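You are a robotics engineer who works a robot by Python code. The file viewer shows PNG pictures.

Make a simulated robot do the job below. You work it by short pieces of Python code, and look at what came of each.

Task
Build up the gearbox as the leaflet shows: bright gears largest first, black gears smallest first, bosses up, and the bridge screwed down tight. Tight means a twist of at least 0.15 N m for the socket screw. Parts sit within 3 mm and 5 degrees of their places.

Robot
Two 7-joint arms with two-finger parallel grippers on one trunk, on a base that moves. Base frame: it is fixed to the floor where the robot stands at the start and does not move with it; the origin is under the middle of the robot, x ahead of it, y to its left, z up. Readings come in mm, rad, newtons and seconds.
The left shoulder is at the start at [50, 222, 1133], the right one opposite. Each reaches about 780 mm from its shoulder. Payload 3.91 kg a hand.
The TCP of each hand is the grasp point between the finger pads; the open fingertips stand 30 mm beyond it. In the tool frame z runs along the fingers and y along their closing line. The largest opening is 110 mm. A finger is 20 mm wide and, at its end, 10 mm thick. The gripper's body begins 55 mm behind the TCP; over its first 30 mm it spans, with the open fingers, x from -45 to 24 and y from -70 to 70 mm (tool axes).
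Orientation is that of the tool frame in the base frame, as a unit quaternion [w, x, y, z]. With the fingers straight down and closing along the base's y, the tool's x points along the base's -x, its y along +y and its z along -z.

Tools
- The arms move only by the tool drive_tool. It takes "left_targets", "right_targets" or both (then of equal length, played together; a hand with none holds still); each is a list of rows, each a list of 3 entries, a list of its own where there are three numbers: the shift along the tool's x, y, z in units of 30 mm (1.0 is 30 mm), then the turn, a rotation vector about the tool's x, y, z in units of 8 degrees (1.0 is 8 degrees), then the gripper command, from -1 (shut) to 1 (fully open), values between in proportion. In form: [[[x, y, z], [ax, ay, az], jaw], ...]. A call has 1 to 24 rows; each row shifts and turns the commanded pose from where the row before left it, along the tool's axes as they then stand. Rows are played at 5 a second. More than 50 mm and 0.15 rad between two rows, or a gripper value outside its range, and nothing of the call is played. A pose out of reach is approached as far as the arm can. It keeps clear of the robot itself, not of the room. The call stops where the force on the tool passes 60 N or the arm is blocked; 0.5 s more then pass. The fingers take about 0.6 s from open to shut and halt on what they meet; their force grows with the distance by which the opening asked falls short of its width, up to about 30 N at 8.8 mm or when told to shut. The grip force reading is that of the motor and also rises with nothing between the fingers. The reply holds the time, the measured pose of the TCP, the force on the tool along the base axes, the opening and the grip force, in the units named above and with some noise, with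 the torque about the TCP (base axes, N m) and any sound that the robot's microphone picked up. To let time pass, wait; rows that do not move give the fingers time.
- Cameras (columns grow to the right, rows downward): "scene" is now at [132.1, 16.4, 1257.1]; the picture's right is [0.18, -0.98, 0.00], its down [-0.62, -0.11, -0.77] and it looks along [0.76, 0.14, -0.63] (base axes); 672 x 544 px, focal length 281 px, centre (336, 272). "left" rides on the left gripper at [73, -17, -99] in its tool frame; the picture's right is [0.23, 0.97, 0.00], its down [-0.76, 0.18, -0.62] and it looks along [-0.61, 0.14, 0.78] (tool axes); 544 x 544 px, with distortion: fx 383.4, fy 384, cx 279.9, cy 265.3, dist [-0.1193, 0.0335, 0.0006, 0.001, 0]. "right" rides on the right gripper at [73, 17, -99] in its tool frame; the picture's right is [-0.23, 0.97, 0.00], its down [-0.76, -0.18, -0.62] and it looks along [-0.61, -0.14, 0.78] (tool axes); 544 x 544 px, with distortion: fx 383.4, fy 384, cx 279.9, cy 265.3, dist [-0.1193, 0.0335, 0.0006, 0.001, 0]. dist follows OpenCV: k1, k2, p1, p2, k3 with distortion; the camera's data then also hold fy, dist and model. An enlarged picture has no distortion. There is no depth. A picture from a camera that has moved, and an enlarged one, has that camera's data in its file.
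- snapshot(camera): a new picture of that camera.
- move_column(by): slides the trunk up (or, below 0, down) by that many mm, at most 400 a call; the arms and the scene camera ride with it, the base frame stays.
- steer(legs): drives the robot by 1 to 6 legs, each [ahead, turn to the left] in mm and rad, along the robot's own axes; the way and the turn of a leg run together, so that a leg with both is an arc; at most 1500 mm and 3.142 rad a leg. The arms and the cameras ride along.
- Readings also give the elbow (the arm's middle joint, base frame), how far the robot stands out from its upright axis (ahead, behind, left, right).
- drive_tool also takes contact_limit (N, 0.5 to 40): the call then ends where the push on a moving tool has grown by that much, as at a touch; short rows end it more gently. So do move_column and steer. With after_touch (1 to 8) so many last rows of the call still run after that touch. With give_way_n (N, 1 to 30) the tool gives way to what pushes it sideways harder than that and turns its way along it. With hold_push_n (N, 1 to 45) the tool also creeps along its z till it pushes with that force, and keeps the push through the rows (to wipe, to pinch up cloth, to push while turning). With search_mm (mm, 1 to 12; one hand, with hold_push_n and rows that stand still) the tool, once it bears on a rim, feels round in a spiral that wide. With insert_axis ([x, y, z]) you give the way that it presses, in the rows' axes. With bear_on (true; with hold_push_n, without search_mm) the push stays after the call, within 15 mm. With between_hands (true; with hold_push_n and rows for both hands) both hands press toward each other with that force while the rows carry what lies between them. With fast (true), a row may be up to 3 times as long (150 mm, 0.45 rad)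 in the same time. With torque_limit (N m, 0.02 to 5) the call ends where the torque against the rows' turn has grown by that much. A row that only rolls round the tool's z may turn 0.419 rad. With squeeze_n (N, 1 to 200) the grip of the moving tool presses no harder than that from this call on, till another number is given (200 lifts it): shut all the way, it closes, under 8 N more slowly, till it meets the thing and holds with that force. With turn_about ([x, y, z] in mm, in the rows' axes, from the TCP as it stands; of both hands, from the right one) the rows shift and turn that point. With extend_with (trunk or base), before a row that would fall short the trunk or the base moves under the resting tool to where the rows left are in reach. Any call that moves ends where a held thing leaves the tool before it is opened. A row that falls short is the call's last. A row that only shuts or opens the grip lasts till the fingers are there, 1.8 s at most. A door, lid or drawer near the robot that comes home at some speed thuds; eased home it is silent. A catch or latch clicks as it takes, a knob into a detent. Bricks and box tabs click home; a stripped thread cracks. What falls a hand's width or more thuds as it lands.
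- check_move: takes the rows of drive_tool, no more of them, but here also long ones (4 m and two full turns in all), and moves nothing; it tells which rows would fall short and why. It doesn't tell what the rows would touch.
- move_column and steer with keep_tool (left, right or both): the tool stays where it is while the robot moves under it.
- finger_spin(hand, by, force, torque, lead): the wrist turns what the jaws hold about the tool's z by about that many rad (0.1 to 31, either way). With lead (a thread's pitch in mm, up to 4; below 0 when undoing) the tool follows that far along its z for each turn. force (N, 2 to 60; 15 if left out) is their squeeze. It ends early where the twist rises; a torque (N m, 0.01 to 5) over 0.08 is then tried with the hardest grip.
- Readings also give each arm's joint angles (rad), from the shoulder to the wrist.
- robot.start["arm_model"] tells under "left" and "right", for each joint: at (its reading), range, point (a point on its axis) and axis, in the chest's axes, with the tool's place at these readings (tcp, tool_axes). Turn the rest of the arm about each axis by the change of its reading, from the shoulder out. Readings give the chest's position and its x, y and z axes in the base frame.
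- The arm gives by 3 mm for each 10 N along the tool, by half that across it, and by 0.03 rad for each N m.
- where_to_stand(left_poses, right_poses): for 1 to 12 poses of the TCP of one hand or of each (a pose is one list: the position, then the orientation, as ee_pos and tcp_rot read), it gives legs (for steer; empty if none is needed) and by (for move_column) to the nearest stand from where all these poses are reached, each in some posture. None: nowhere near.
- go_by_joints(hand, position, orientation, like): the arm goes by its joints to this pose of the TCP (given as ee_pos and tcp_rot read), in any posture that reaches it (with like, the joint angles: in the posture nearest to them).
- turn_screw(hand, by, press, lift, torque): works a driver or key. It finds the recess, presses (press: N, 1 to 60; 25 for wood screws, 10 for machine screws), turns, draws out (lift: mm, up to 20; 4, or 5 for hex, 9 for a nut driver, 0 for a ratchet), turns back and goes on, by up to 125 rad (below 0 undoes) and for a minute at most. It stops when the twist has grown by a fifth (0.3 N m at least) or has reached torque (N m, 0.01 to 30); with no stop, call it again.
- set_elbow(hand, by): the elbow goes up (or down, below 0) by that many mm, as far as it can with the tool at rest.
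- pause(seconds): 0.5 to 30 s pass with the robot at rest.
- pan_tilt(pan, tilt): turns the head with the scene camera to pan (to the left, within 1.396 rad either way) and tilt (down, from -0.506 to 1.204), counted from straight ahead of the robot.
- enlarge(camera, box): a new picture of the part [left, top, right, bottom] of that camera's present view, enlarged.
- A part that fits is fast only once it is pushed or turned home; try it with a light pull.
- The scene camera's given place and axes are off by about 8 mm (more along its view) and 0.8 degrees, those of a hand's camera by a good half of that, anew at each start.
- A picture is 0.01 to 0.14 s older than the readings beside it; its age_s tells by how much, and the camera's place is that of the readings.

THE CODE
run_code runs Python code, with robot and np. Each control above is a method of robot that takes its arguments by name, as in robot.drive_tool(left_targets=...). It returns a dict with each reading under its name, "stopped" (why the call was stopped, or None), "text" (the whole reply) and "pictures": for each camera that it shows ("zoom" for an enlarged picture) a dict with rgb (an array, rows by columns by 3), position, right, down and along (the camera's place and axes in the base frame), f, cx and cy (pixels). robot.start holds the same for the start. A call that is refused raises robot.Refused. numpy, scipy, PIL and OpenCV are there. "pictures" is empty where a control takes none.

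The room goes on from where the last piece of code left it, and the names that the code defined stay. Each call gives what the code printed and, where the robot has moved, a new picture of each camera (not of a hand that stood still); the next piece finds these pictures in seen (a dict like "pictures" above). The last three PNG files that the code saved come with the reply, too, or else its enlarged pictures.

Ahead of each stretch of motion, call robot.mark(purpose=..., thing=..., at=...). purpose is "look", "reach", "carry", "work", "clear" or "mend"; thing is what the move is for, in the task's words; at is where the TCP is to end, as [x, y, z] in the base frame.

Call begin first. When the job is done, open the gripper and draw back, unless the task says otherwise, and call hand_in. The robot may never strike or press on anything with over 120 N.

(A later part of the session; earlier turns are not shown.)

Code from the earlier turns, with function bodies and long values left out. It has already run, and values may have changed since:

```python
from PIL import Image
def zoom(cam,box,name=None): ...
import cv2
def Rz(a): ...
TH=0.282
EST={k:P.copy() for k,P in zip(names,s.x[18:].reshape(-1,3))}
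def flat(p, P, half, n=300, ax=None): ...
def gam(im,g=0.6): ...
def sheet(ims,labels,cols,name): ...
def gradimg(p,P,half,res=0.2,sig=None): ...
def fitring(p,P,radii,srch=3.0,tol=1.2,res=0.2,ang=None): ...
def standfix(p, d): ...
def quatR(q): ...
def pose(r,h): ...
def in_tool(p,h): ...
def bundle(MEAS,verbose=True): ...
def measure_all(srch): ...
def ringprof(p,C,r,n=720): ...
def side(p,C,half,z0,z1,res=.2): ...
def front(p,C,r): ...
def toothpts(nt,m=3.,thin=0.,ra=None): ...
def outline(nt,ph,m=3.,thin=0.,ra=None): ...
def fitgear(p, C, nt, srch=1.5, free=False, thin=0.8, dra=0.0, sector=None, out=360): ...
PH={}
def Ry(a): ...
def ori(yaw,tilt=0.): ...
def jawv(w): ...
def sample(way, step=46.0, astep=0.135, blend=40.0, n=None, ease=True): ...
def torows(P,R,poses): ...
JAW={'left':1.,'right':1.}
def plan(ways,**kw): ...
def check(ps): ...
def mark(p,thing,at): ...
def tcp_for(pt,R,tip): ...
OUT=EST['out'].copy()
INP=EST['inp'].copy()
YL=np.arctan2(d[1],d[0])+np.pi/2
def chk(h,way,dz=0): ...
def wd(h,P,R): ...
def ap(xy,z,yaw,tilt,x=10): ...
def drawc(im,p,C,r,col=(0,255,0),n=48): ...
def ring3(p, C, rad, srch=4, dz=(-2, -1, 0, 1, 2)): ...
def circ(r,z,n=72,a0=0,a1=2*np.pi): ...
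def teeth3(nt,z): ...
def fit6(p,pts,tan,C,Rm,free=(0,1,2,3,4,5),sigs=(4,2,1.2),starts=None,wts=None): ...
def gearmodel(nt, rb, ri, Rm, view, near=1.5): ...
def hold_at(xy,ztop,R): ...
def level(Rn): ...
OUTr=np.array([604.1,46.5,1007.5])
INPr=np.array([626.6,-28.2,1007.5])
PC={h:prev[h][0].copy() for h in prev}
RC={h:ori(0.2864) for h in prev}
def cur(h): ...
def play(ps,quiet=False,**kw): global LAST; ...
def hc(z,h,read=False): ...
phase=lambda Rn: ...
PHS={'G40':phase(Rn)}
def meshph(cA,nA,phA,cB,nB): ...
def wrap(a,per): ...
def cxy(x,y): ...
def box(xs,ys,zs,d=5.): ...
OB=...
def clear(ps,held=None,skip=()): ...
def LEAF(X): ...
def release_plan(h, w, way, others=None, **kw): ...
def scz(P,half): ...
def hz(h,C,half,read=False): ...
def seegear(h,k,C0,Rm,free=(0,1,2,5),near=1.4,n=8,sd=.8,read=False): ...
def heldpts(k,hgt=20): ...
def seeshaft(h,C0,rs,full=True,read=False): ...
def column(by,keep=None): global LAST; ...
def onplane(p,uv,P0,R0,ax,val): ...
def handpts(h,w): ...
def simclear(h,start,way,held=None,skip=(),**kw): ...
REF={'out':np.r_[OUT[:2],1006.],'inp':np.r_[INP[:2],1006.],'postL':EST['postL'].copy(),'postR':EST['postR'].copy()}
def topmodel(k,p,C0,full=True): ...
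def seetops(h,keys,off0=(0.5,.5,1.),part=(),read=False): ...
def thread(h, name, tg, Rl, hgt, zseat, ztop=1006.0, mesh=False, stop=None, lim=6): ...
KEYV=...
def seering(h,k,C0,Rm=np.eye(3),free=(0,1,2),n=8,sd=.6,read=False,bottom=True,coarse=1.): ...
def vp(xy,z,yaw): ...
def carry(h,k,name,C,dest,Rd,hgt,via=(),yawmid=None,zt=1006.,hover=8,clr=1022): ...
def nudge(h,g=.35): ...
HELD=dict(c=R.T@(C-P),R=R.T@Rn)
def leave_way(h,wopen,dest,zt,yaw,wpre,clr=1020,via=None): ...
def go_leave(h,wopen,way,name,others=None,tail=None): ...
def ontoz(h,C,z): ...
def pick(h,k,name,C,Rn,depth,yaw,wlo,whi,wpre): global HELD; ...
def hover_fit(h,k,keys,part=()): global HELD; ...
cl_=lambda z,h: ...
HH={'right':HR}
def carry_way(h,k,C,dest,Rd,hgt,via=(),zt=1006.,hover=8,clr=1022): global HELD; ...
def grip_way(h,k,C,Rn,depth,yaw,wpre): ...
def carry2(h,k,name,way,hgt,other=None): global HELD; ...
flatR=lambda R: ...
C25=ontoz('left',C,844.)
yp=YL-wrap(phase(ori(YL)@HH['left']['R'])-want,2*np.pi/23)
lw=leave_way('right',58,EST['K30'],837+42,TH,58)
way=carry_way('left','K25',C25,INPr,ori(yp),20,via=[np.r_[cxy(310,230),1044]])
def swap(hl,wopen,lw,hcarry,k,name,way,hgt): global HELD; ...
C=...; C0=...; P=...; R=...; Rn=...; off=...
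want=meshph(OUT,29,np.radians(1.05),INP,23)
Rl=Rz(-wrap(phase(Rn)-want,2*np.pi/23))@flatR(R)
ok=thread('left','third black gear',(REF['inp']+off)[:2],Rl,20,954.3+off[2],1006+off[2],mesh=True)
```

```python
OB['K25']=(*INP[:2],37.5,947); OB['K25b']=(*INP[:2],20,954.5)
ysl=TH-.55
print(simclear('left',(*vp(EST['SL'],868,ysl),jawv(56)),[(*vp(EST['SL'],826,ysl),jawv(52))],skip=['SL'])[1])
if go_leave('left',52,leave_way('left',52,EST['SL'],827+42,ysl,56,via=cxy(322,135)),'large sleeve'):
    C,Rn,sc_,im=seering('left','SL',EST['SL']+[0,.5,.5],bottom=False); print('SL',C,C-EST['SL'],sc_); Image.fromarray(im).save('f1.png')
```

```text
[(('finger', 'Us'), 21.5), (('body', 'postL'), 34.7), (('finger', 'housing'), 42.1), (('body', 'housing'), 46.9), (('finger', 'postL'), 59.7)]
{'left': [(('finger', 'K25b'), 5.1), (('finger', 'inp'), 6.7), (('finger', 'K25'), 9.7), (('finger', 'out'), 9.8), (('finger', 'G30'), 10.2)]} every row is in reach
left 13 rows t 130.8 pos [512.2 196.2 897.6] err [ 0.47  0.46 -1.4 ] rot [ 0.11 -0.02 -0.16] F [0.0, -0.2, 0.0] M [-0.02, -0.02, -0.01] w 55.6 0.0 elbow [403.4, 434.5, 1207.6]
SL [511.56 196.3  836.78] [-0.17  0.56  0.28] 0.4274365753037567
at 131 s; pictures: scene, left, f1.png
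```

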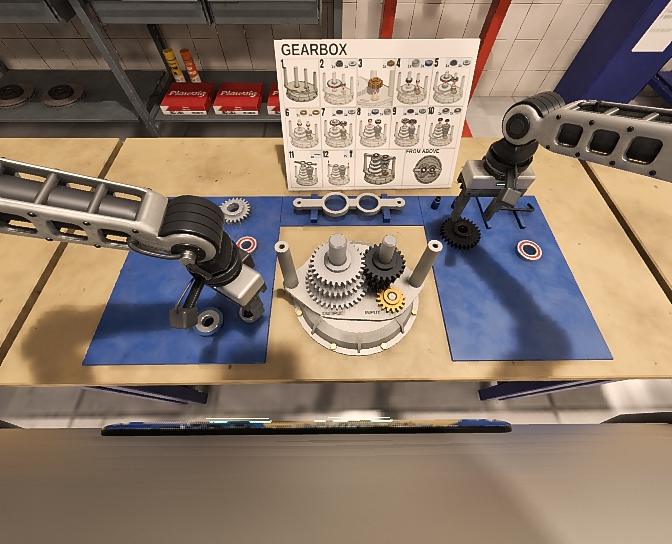

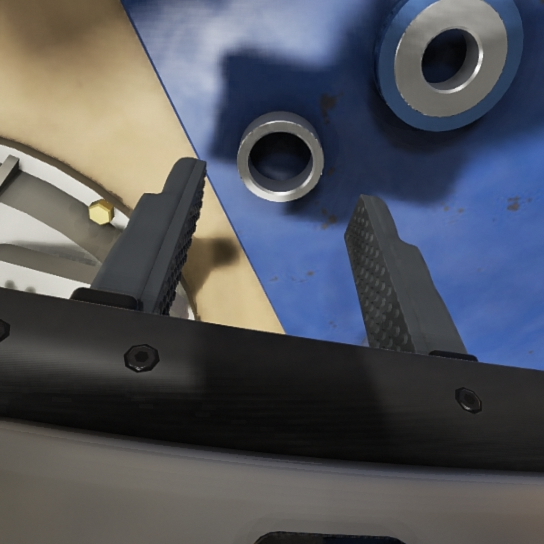

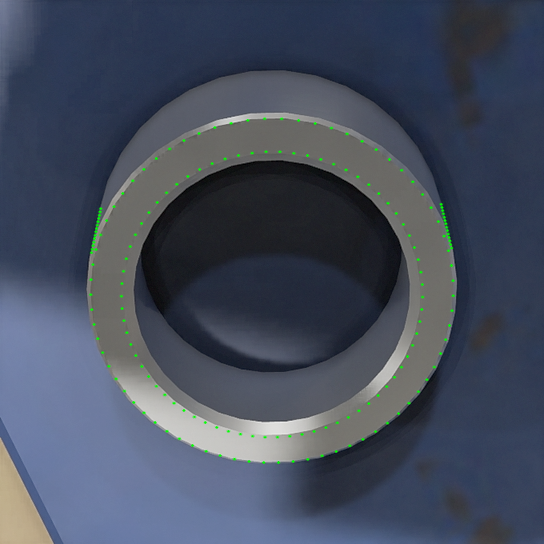

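```python
def pick(h,k,name,C,Rn,depth,yaw,wlo,whi,wpre):
    w=grip_way(h,k,C,Rn,depth,yaw,wpre); psg=plan({h:w},step=18); cl=clear(psg); print(cl)
    if cl[h][0][1]<2: return False
    psg[h]+=[(*w[0][:2],-1.)]; mark('reach',name,w[0][0]); r=play(psg); return wlo<r[h+'_gripper_width']<whi
def place_ring(h,k,name,shaft,keys,hgt,zseat):
    P,R,C0,C,Rn,off=hover_fit(h,k,keys)
    if np.linalg.norm((C-C0)[:2])<1.6 and abs((C-C0)[2])<3 and Rn[2,2]>np.cos(np.radians(3)) and np.linalg.norm(off)<3:
        HELD['c']=R.T@(C*.6+C0*.4-P); return thread(h,name,(REF[shaft]+off)[:2],flatR(R),hgt,zseat+off[2],1006+off[2])
    return False
Cs=C.copy()
if pick('left','SL','large sleeve',Cs,np.eye(3),10.5,ysl,34,39,52):
    way=carry_way('left','SL',Cs,OUTr,ori(YL-.15),14,via=[np.r_[cxy(312,150),1040]])
    if carry2('left','SL','large sleeve',way,14): print(place_ring('left','SL','large sleeve','out',['inp','postL'],14,968.2))
```

```text
{'left': [(('finger', 'Us'), 21.3), (('body', 'postL'), 34.7), (('finger', 'housing'), 42.3), (('body', 'housing'), 47.4), (('finger', 'postL'), 59.7)]}
left 5 rows t 132.7 pos [512.9 194.7 855.5] err [ 1.34 -1.6  -0.78] rot [ 0.    0.   -0.16] F [-1.0, 0.4, 4.2] M [-0.03, 0.03, 0.01] w 37.0 29.8 elbow [408.2, 427.0, 1184.2]
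{'left': [(('held', 'out'), 7.6), (('finger', 'out'), 10.9), (('finger', 'Us'), 24.3), (('held', 'Us'), 30.7), (('held', 'postL'), 32.4)]} every row is in reach
left 10 rows t 135.7 pos [ 604.9   47.  1048. ] err [0.8 0.5 0.5] rot [-0.11 -0.12 -0.16] F [0.2, -0.4, 0.2] M [0.01, 0.0, -0.01] w 37.0 29.7 elbow [507.6, 315.2, 1276.5]
SL off plan [-0.41  0.08  1.36] axis [ 1.05  0.06 57.29] 0.449
  inp [-1.42  1.16  1.36] 0.462
  postL [-1.03 -0.06  2.92] 0.424
housing off [-0.9   1.06  1.14]
left 3 rows t 136.8 pos [ 603.1   46.9 1031.6] err [ 0.57 -0.28  0.78] rot [-0.22 -0.13  0.02] F [2.9, -1.9, -0.7] M [-0.01, -0.04, -0.02] w 37.0 29.6 elbow [503.8, 313.7, 1276.1]
left 2 rows t 137.7 pos [602.9  47.5 992.1] err [0.37 0.32 0.58] rot [-0.08 -0.47  0.02] F [3.1, -1.0, 0.8] M [-0.04, -0.04, 0.01] w 37.0 30.4 elbow [511.6, 313.0, 1254.3]
left 2 rows t 138.4 pos [603.3  47.6 986.4] err [0.77 0.42 1.38] rot [-0.32 -0.37  0.13] F [3.5, -1.6, 2.0] M [0.0, -0.06, -0.01] w 37.0 29.8 elbow [510.1, 314.8, 1248.4]
top at 966.3 seat 969.3370127709935
False
at 138 s; pictures: scene, left, f1.png
```

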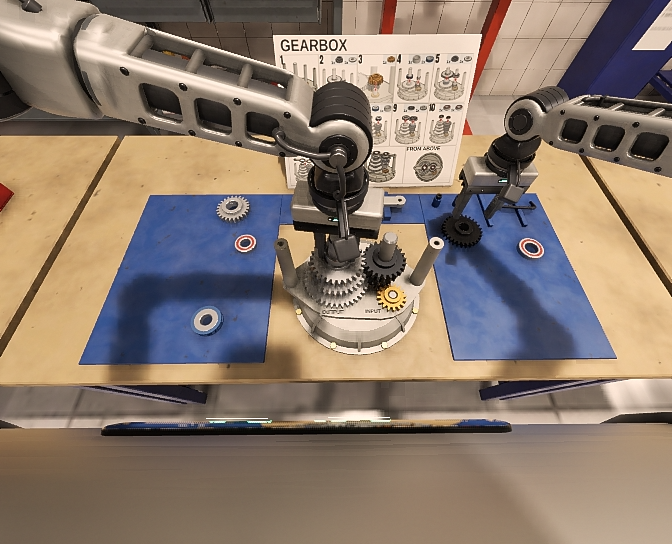

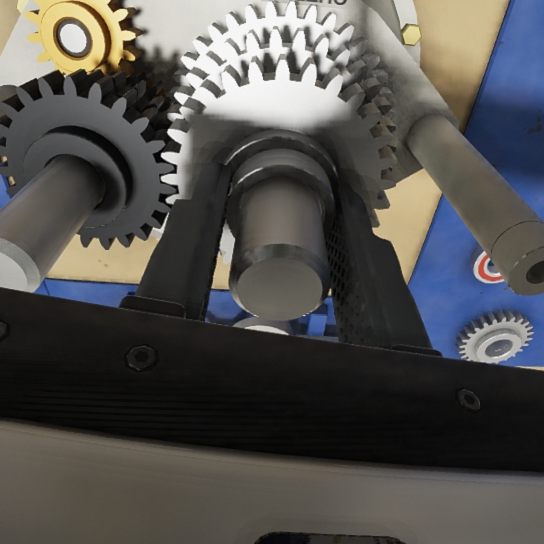

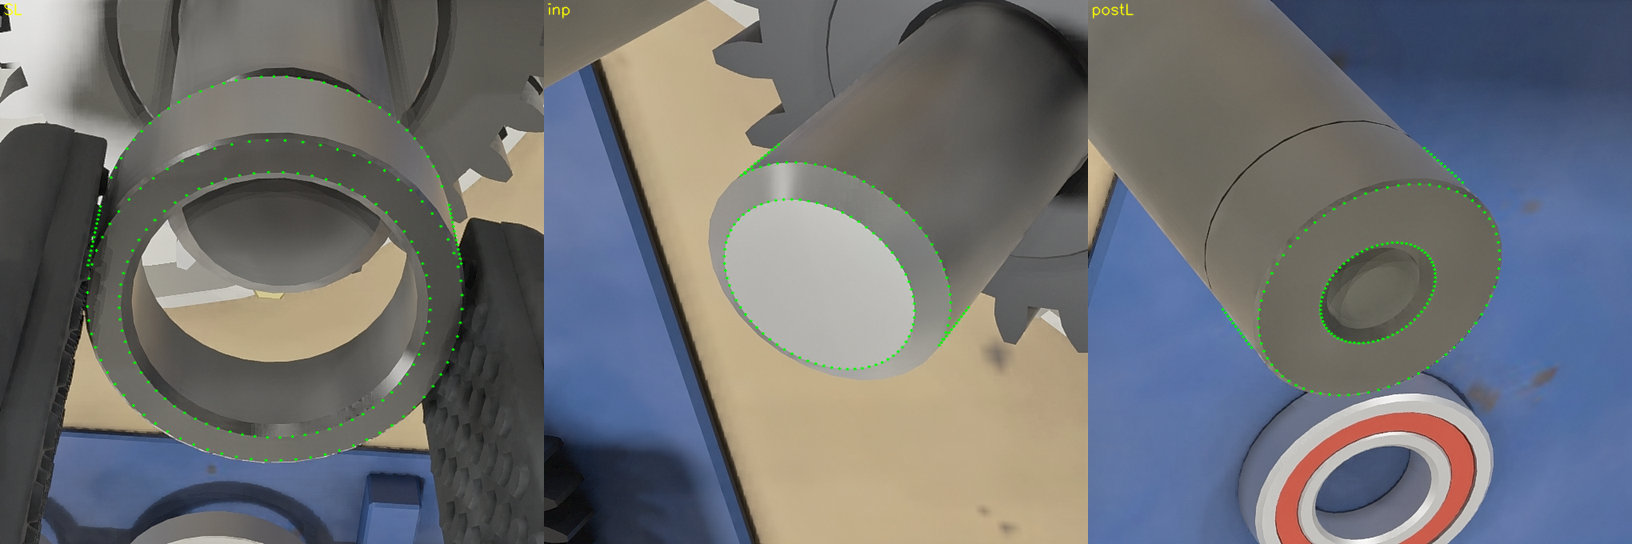

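```python
OB['SL']=(*OUT[:2],19,968.5)
yus=TH-.2
if go_leave('left',50,leave_way('left',50,EST['Us'],827+42,yus,74,via=cxy(322,150)),'blue ring with the small bore'):
    C,Rn,sc_,im=seering('left','Us',EST['Us']+[0,.5,.5],bottom=False); print('Us',C,C-EST['Us'],sc_); Image.fromarray(im).save('f1.png')
```

```text
{'left': [(('finger', 'SL'), 4.9), (('finger', 'G30b'), 6.1), (('finger', 'out'), 6.7), (('finger', 'G30'), 13.5), (('finger', 'K25'), 13.9)]} every row is in reach
left 12 rows t 142.1 pos [470.1 263.3 897.3] err [-0.9   0.71 -1.7 ] rot [ 0.01 -0.23  0.35] F [-0.3, 0.0, 0.4] M [0.01, -0.03, -0.02] w 74.0 0.0 elbow [319.0, 472.7, 1211.0]
Us [471.7  263.11 838.12] [0.7  0.52 1.59] 0.317944341768789
at 142 s; pictures: scene, left, f1.png
```

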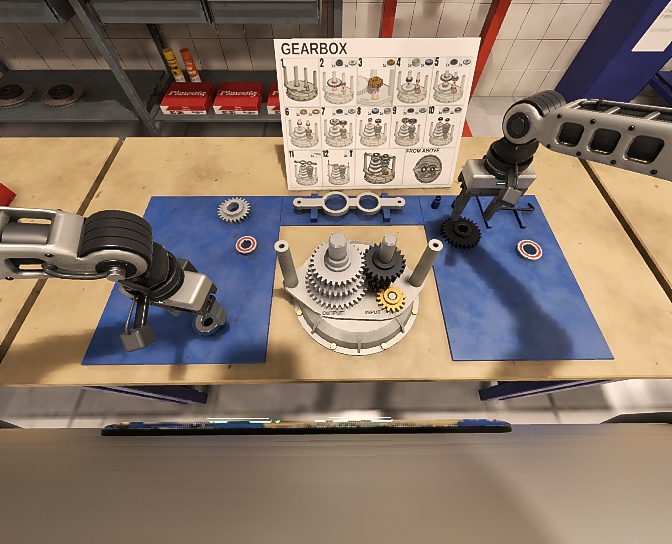

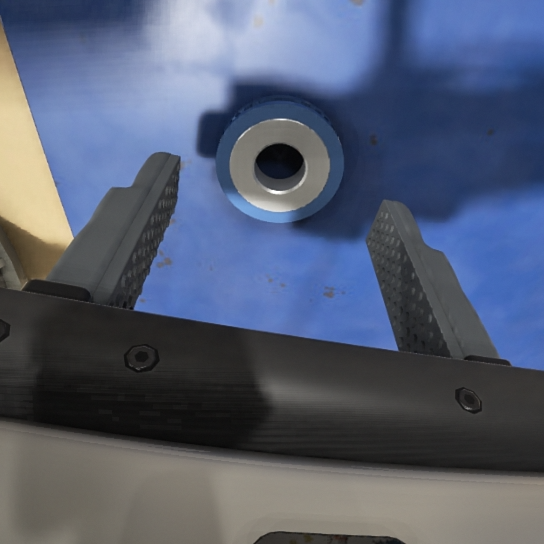

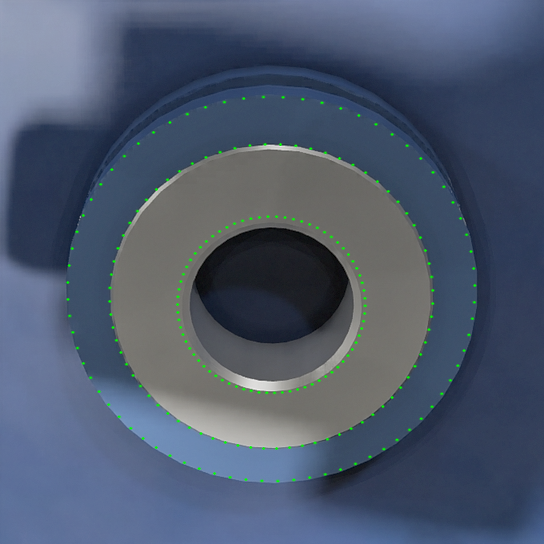

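```python
def thread(h,name,tg,Rl,hgt,zseat,ztop=1006.,mesh=False,lim=6):
    mark('carry',name,hold_at(tg,zseat,Rl)[0]); z0=(PC[h]+RC[h]@HELD['c'])[2]
    zslow=zseat+(16 if mesh else 3.); z1=ztop+hgt-9
    zs=[z0-(z0-ztop-hgt)*.6]+list(np.linspace(ztop+hgt-2,z1,2))
    if z1-zslow>22:
        r=play({h:[(*hold_at(tg,z_,Rl),-1) for z_ in zs]},contact_limit=9)
        if r['stopped'] or np.hypot(*r[h+'_contact_force'][:2])>6: return False
        r=play(plan({h:[(*hold_at(tg,zslow,Rl),-1)]},step=22))
        if r['stopped'] or np.hypot(*r[h+'_contact_force'][:2])>8: return False
        zs=[]; z1=zslow
    end=zseat-4
    zs+=list(np.linspace(z1,end,int(np.ceil((z1-end)/4.8))+1)[1:])
    r=play({h:[(*hold_at(tg,z_,Rl),-1) for z_ in zs]},contact_limit=lim)
    if r['stopped']: PC[h]=np.r_[hold_at(tg,0,Rl)[0][:2],r[h+'_ee_pos'][2]]; RC[h]=Rl
    zt=r[h+'_ee_pos'][2]+(Rl@HELD['c'])[2]; print('top at',round(zt,1),'seat',round(zseat,1)); return abs(zt-zseat)<3
Cs=ontoz('left',C,837.6)
if pick('left','Us','blue ring with the small bore',Cs,np.eye(3),11.5,yus,50,57,70):
    way=carry_way('left','Us',Cs,INPr,ori(YL-.1),14,via=[np.r_[cxy(315,170),1040]])
    if carry2('left','Us','blue ring with the small bore',way,14): print(place_ring('left','Us','blue ring with the small bore','inp',['out','postR'],14,968.))
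```

```text
{'left': [(('body', 'postL'), 99.5), (('body', 'housing'), 104.5), (('finger', 'housing'), 105.1), (('finger', 'postL'), 110.3), (('body', 'G40'), 133.5)]}
left 5 rows t 144.1 pos [472.  262.9 856.2] err [ 0.07 -0.28  0.1 ] rot [0. 0. 0.] F [0.4, -0.4, -0.2] M [0.02, 0.05, 0.0] w 54.4 29.1 elbow [326.0, 469.8, 1188.9]
{'left': [(('held', 'inp'), 13.6), (('held', 'out'), 14.6), (('finger', 'inp'), 16.0), (('finger', 'out'), 16.6), (('held', 'postL'), 33.0)]} every row is in reach
left 12 rows t 147.0 pos [ 625.2  -28.4 1046.7] err [-1.4 -0.2  0.2] rot [ 0.01 -0.11  0.09] F [0.2, 0.8, -2.1] M [0.01, 0.02, 0.01] w 54.4 29.9 elbow [530.8, 239.7, 1270.1]
Us off plan [ 0.34  0.45 -1.17] axis [-1.75  1.02 57.26] 0.417
  out [-0.24  0.55  0.7 ] 0.458
  postR [-1.28  1.12  3.1 ] 0.592
housing off [-0.21  0.49  0.95]
left 3 rows t 148.0 pos [ 625.   -28.9 1031.4] err [-0.32 -0.55  0.25] rot [ 0.13 -0.1   0.06] F [0.7, -1.1, -2.3] M [0.0, 0.0, -0.05] w 54.4 29.9 elbow [533.0, 241.0, 1261.6]
left 2 rows t 148.7 pos [625.7 -28.7 990.7] err [ 0.38 -0.35 -0.45] rot [ 0.13 -0.1   0.06] F [-0.5, 0.4, -1.8] M [-0.02, 0.02, -0.02] w 54.4 29.7 elbow [533.9, 238.5, 1240.4]
left 2 rows t 150.1 pos [625.2 -27.9 986.8] err [-0.12  0.45  2.65] rot [ 0.01 -0.11  0.06] F [-0.2, -0.2, -0.8] M [-0.02, 0.0, 0.04] w 54.4 29.6 elbow [537.3, 238.3, 1239.6]
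STOPPED stopped in row 2 (left hand): the force on the tool changed by as much as was asked; the commanded pose now lies on the row's line, as far along as the tool got
["stopped in row 2 (left hand): the force on the tool changed by as much as was asked; the commanded pose now lies on the row's line, as far along as the tool got"]
top at 967.6 seat 968.9
True
at 150 s; pictures: scene, left, f1.png
```

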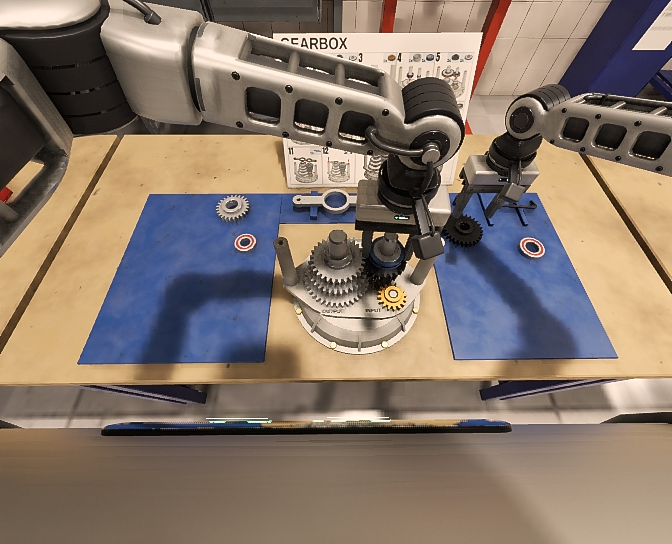

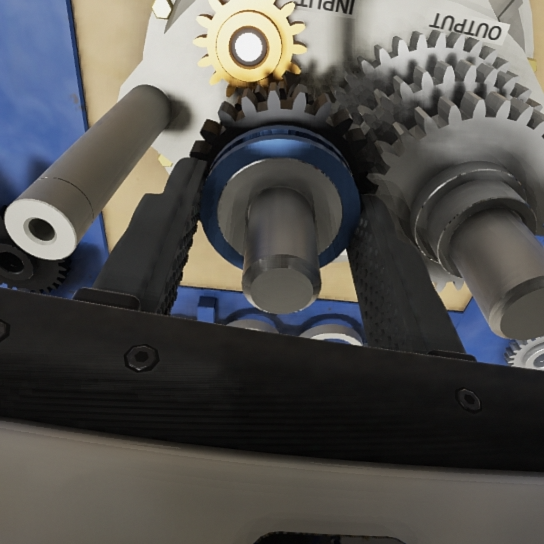

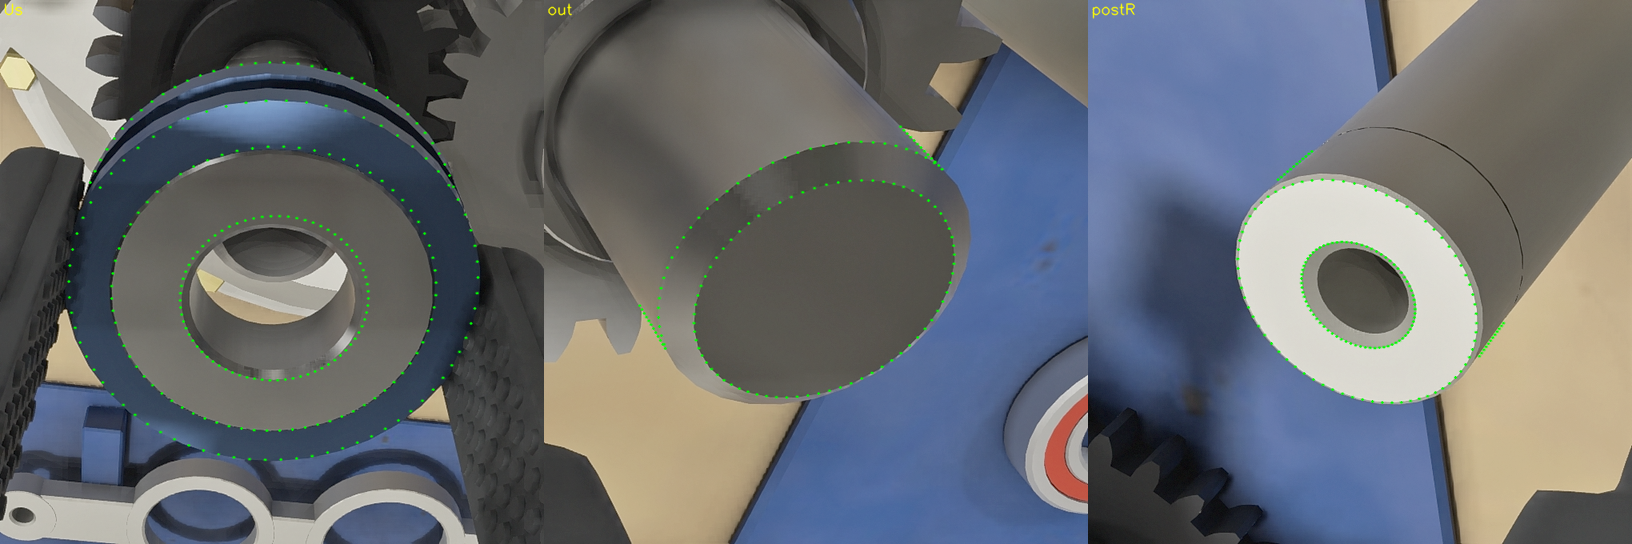

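```python
OB['Us']=(*INP[:2],28,968.5)
KEYV+=[hc(zoom('right',[20,190,260,370]),'right'),hc(zoom('right',[260,250,360,340]),'right')]
C,Rn,sc_,im=seegear('right','K30',EST['K30']+[0,1,1],Rz(PH['K30']),near=3.1,n=4); print('K30',C,C-EST['K30'],np.degrees(phase(Rn)),sc_)
C30=ontoz('right',C,(C[2]+843.4)/2); gw=grip_way('right','K30',C30,Rn,6.8,TH,54)
yplace=YL+.1; phK=phase(ori(yplace)@HH['right']['R'])
want=meshph(INP,28,phK,OUT,24); dy=wrap(PH['G25']-want,2*np.pi/24); print(np.degrees(dy))
ok=go_leave('left',67,leave_way('left',67,EST['G25'],837+40,YL+dy,64),'fourth pair of gears',others={'right':gw},tail={'right':(*gw[0][:2],-1.)})
if ok:
    C,Rn,sc_,im2=seegear('left','G25',EST['G25']+[0,0,.5],Rz(PH['G25']),near=3.1,n=4); print('G25',C,C-EST['G25'],np.degrees(phase(Rn)),sc_)
    sheet([im,im2],['K30','G25'],2,'f1.png')
sheet([gam(cv2.resize(k['rgb'],(544,544)) if k['rgb'].shape[1]==544 else k['rgb'][:,64:608]) for k in KEYV],[str(i) for i in range(len(KEYV))],3,'f2.png')
```

```text
K30 [ 826.16 -186.15  841.49] [-0.67  0.67 -1.12] 5.9093511089479085 0.4021234612949676
-0.2650314952134067
{'left': [(('finger', 'Us'), 5.2), (('finger', 'postR'), 9.8), (('finger', 'out'), 9.9), (('finger', 'inp'), 10.4), (('finger', 'G30b'), 12.7)], 'right': [(('finger', 'BL'), 79.7), (('cam', 'postR'), 94.9), (('finger', 'br19'), 95.7), (('body', 'leaflet'), 104.1), (('body', 'BL'), 104.4)]} every row is in reach
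left 15 rows t 154.4 pos [738.8 338.9 907.8] err [ 1.   -0.57  0.8 ] rot [ 0.24 -0.08 -0.08] F [0.1, -0.9, 0.6] M [0.0, -0.03, 0.0] w 64.7 0.0 elbow [465.0, 377.3, 1188.6]
right 15 rows t 154.4 pos [ 825.1 -185.8  866.5] err [-0.59  0.38  0.86] rot [ 0.02 -0.11 -0.17] F [-0.1, 0.4, 0.2] M [-0.01, 0.02, -0.01] w 39.8 30.0 elbow [628.8, -363.4, 1167.6]
G25 [738.67 339.7  843.41] [0.86 0.22 0.81] 14.362068408778173 0.5743381369166836
at 154 s; pictures: scene, right, left, f1.png, f2.png
```

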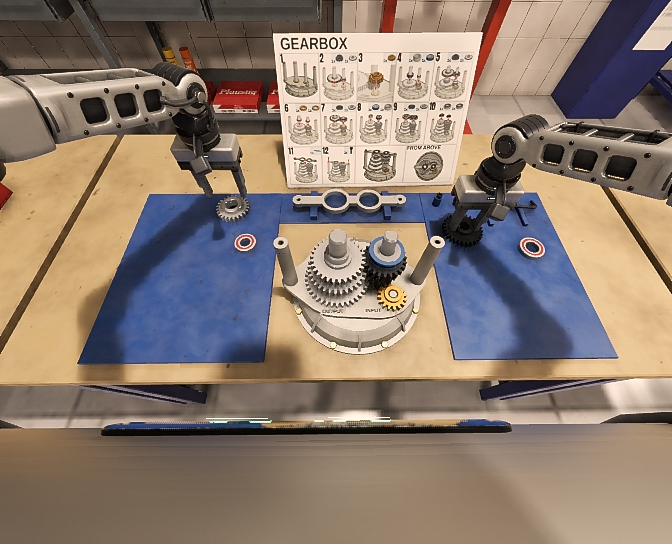

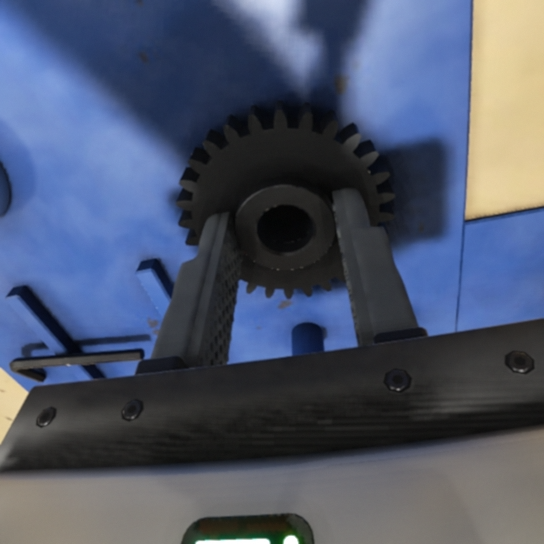

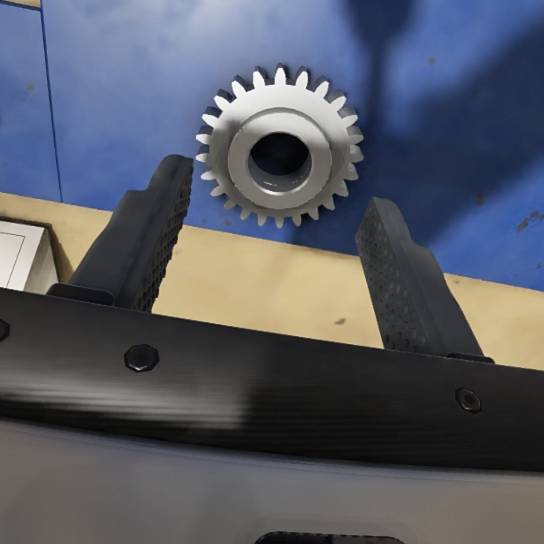

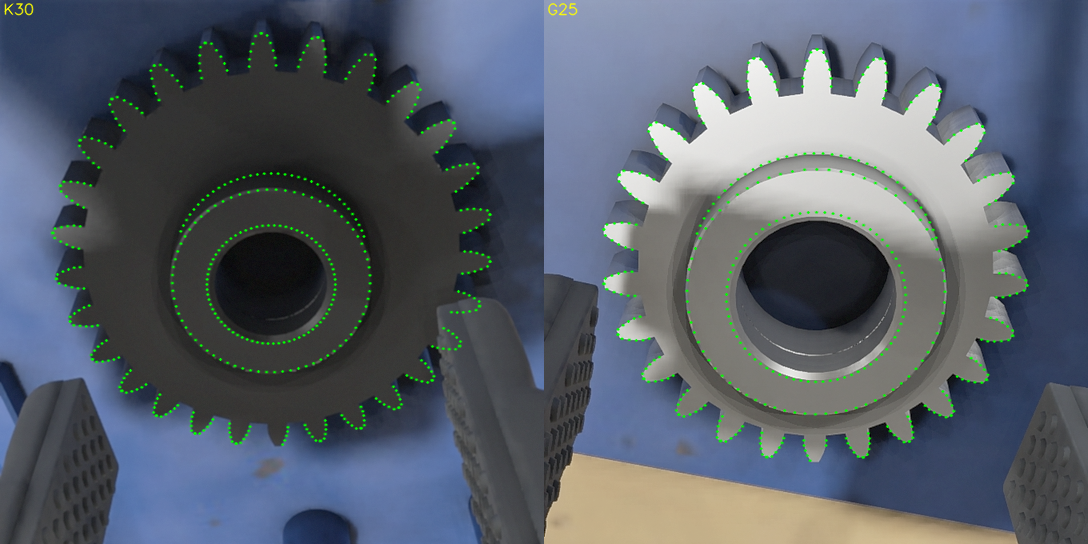

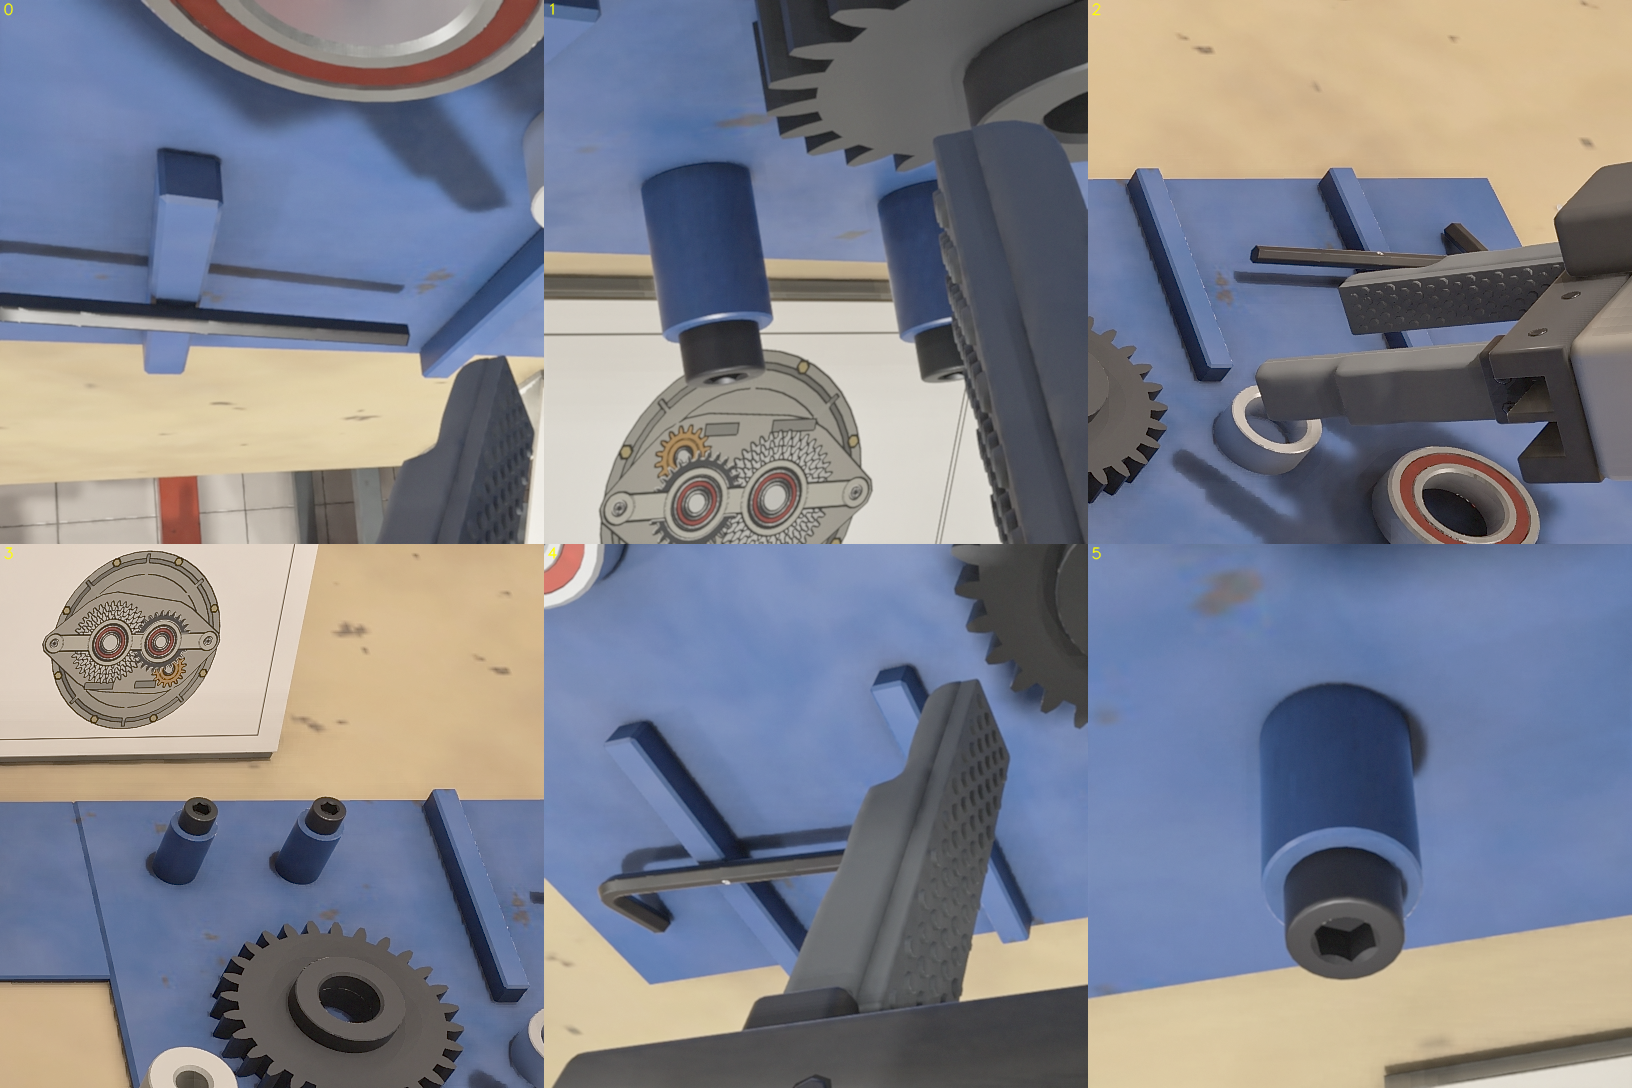

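```python
KEYV+=[hc(zoom('right',[0,240,200,400]),'right')]
C25=ontoz('left',C,843.2); dy=wrap(phase(Rn)-want,2*np.pi/24); gw=grip_way('left','G25',C25,Rn,6.8,YL+dy,60)
way=carry_way('right','K30',C30,INPr,ori(yplace),20,via=[np.r_[cxy(465,-240),1044]])
if carry2('right','K30','largest black gear',way,20,('left',gw)):
    P,R,C0,C,Rn,off=hover_fit('right','K30',['out','postR'])
```

```text
{'right': [(('held', 'inp'), 14.3), (('held', 'out'), 20.5), (('finger', 'inp'), 21.6), (('held', 'postR'), 29.0), (('finger', 'out'), 38.2)], 'left': [(('finger', 'leaflet'), 59.6), (('body', 'leaflet'), 61.5), (('finger', 'Bs'), 69.5), (('finger', 'br0'), 94.8), (('body', 'Bs'), 101.9)]} every row is in reach
right 11 rows t 157.0 pos [ 626.2  -28.  1059.5] err [-0.4  0.2  2.3] rot [-0.22 -0.04 -0.14] F [-0.3, 0.1, -4.8] M [-0.01, -0.02, -0.02] w 39.8 29.8 elbow [650.3, -312.3, 1249.7]
left 11 rows t 157.0 pos [738.7 339.7 866.4] err [-0.05 -0.04 -0.  ] rot [-0.11 -0.02 -0.27] F [-0.5, 0.7, 3.3] M [0.03, 0.01, -0.05] w 45.7 30.5 elbow [471.1, 364.0, 1164.1]
K30 off plan [ 0.42  0.11 -1.54] axis [-0.29 -0.08 57.3 ] 0.415
  out [-0.76  0.21  0.24] 0.419
  postR [-1.21  0.99  1.11] 0.423
housing off [-0.54  0.52 -0.13]
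at 157 s; pictures: scene, right, left, f1.png
```

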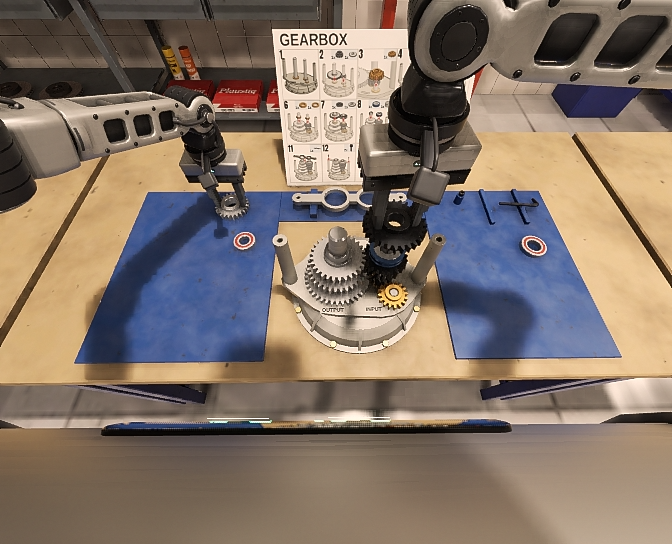

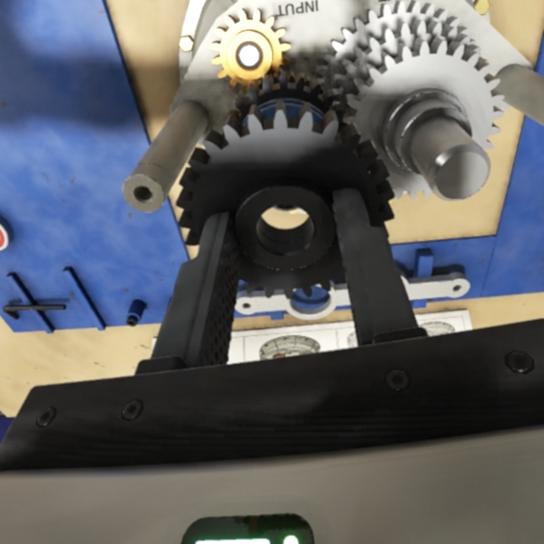

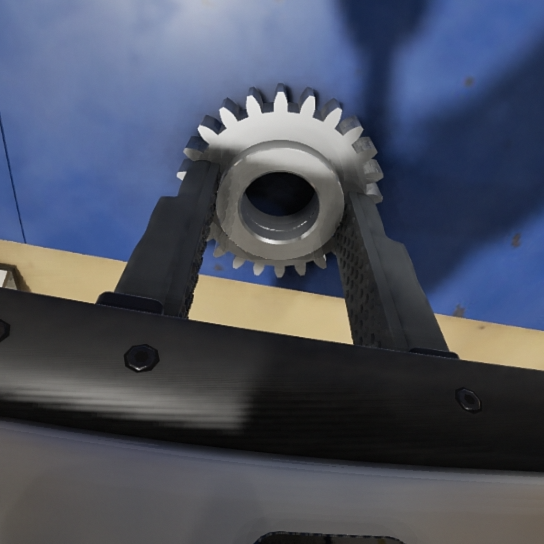

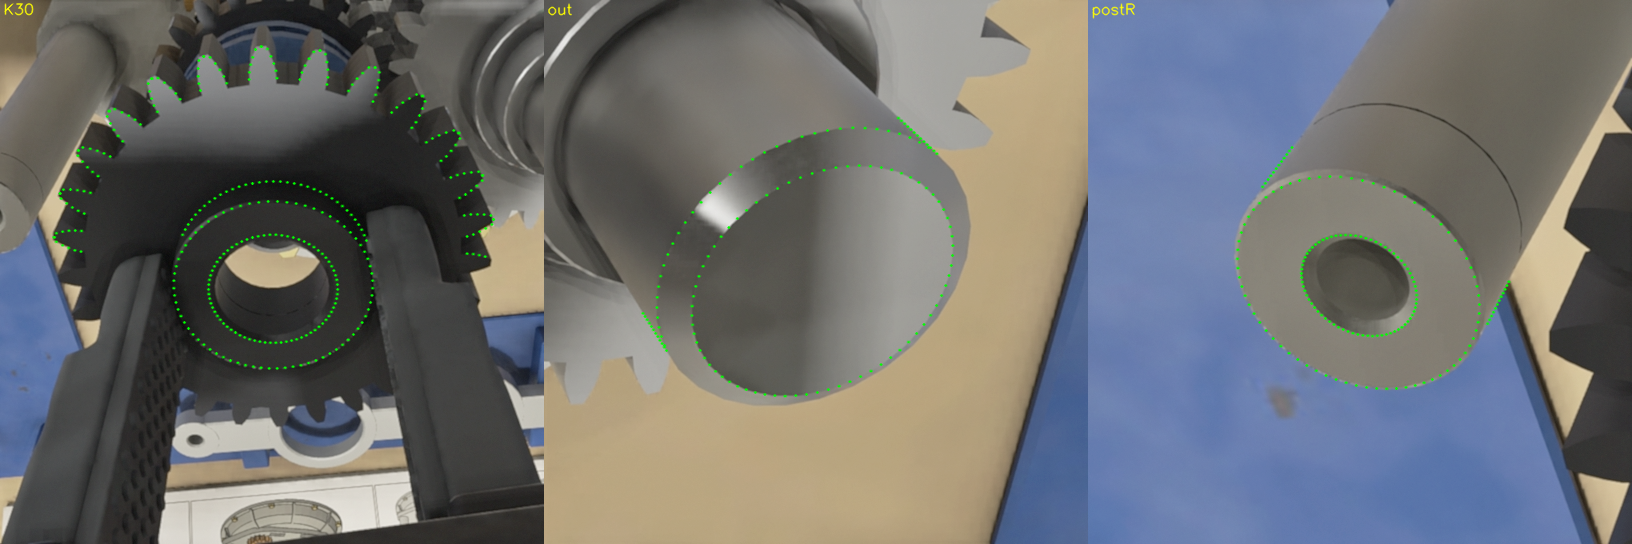

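```python
HELD['c']=R.T@(C*.7+C0*.3-P); HELD['R']=R.T@Rn; Rl=flatR(R)
ok=thread('right','largest black gear',(REF['inp']+off)[:2],Rl,20,988.3+off[2],1006+off[2]); print(ok)
if ok:
    PHS['K30']=phase(Rl@HELD['R']); OB['K30']=(*INP[:2],45,981); OB['K30b']=(*INP[:2],20,988.5)
    want=meshph(INP,28,PHS['K30'],OUT,24); yp=YL-wrap(phase(ori(YL)@HH['left']['R'])-want,2*np.pi/24); print(np.degrees(yp-YL))
    lw=leave_way('right',52,EST['BL'],826+42,TH,70)
    way=carry_way('left','G25',C25,OUTr,ori(yp),20,via=[np.r_[cxy(480,135),1044]])
    if swap('right',52,lw,'left','G25','smallest bright gear',way,20):
        P,R,C0,C,Rn,off=hover_fit('left','G25',['inp','postL'])
        Cg,ph,_,vis,sc_=fitgear(hz('left',np.r_[INP[:2]+off[:2],981],54),np.r_[INP[:2]+off[:2],980.7+off[2]],28,srch=1.5,sector=(np.pi+TH+.6,1.5),out=544); print('K30',Cg,np.degrees(ph),np.degrees(PHS['K30']%(2*np.pi/28)),sc_); Image.fromarray(vis).save('f2.png')
        print('phase err',np.degrees(wrap(phase(Rn)-want,2*np.pi/24)))
```

```text
right 3 rows t 158.2 pos [ 624.   -28.1 1041.1] err [-0.89  0.04 -0.05] rot [-0.11 -0.02 -0.09] F [-0.2, 0.7, -5.3] M [0.03, 0.02, 0.01] w 39.8 30.0 elbow [655.2, -315.3, 1244.0]
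right 2 rows t 158.9 pos [ 624.4  -28.2 1015.2] err [-0.49 -0.06 -0.25] rot [-0.11 -0.02 -0.09] F [0.0, 0.7, -5.7] M [0.06, -0.03, 0.0] w 39.8 29.8 elbow [655.9, -314.0, 1231.0]
right 2 rows t 160.0 pos [ 624.3  -28.1 1011.8] err [-0.59  0.04  3.35] rot [-0.11 -0.02  0.02] F [0.3, -0.4, -2.7] M [0.04, 0.0, 0.0] w 39.8 30.2 elbow [655.8, -311.6, 1229.4]
STOPPED stopped in row 2 (right hand): the force on the tool changed by as much as was asked; the commanded pose now lies on the row's line, as far along as the tool got
["stopped in row 2 (right hand): the force on the tool changed by as much as was asked; the commanded pose now lies on the row's line, as far along as the tool got"]
top at 987.5 seat 988.2
True
-0.3266288250672082
{'right': [(('finger', 'K30b'), 5.3), (('finger', 'K30'), 5.9), (('finger', 'inp'), 6.7), (('finger', 'out'), 18.1), (('finger', 'Us'), 18.4)], 'left': [(('held', 'out'), 13.8), (('finger', 'out'), 21.6), (('held', 'inp'), 28.9), (('held', 'K30b'), 31.9), (('held', 'postL'), 32.3)]} 412 every row is in reach
right 13 rows t 163.4 pos [ 818.8 -334.   898.8] err [1.42 1.54 0.8 ] rot [0.11 0.02 0.39] F [-0.7, -0.6, -0.1] M [0.02, 0.01, 0.0] w 69.6 0.0 elbow [574.3, -448.6, 1196.9]
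left 13 rows t 163.4 pos [ 603.8   48.2 1059.1] err [-0.3  1.7  1.9] rot [-0.13  0.1  -0.13] F [0.2, -0.1, -3.7] M [0.01, 0.0, 0.02] w 45.7 30.5 elbow [504.9, 319.3, 1280.2]
G25 off plan [ 0.19  0.25 -1.12] axis [ 0.15  0.33 57.29] 0.48
  inp [0.29 1.14 0.12] 0.573
  postL [ 0.76 -0.01  1.33] 0.413
housing off [ 0.83  1.03 -0.27]
K30 [626.06 -27.73 980.43] 12.155389510423438 12.541458061263382 0.5150678789745373
phase err 0.10846749827927435
at 163 s; pictures: scene, right, left, f1.png, f2.png
```

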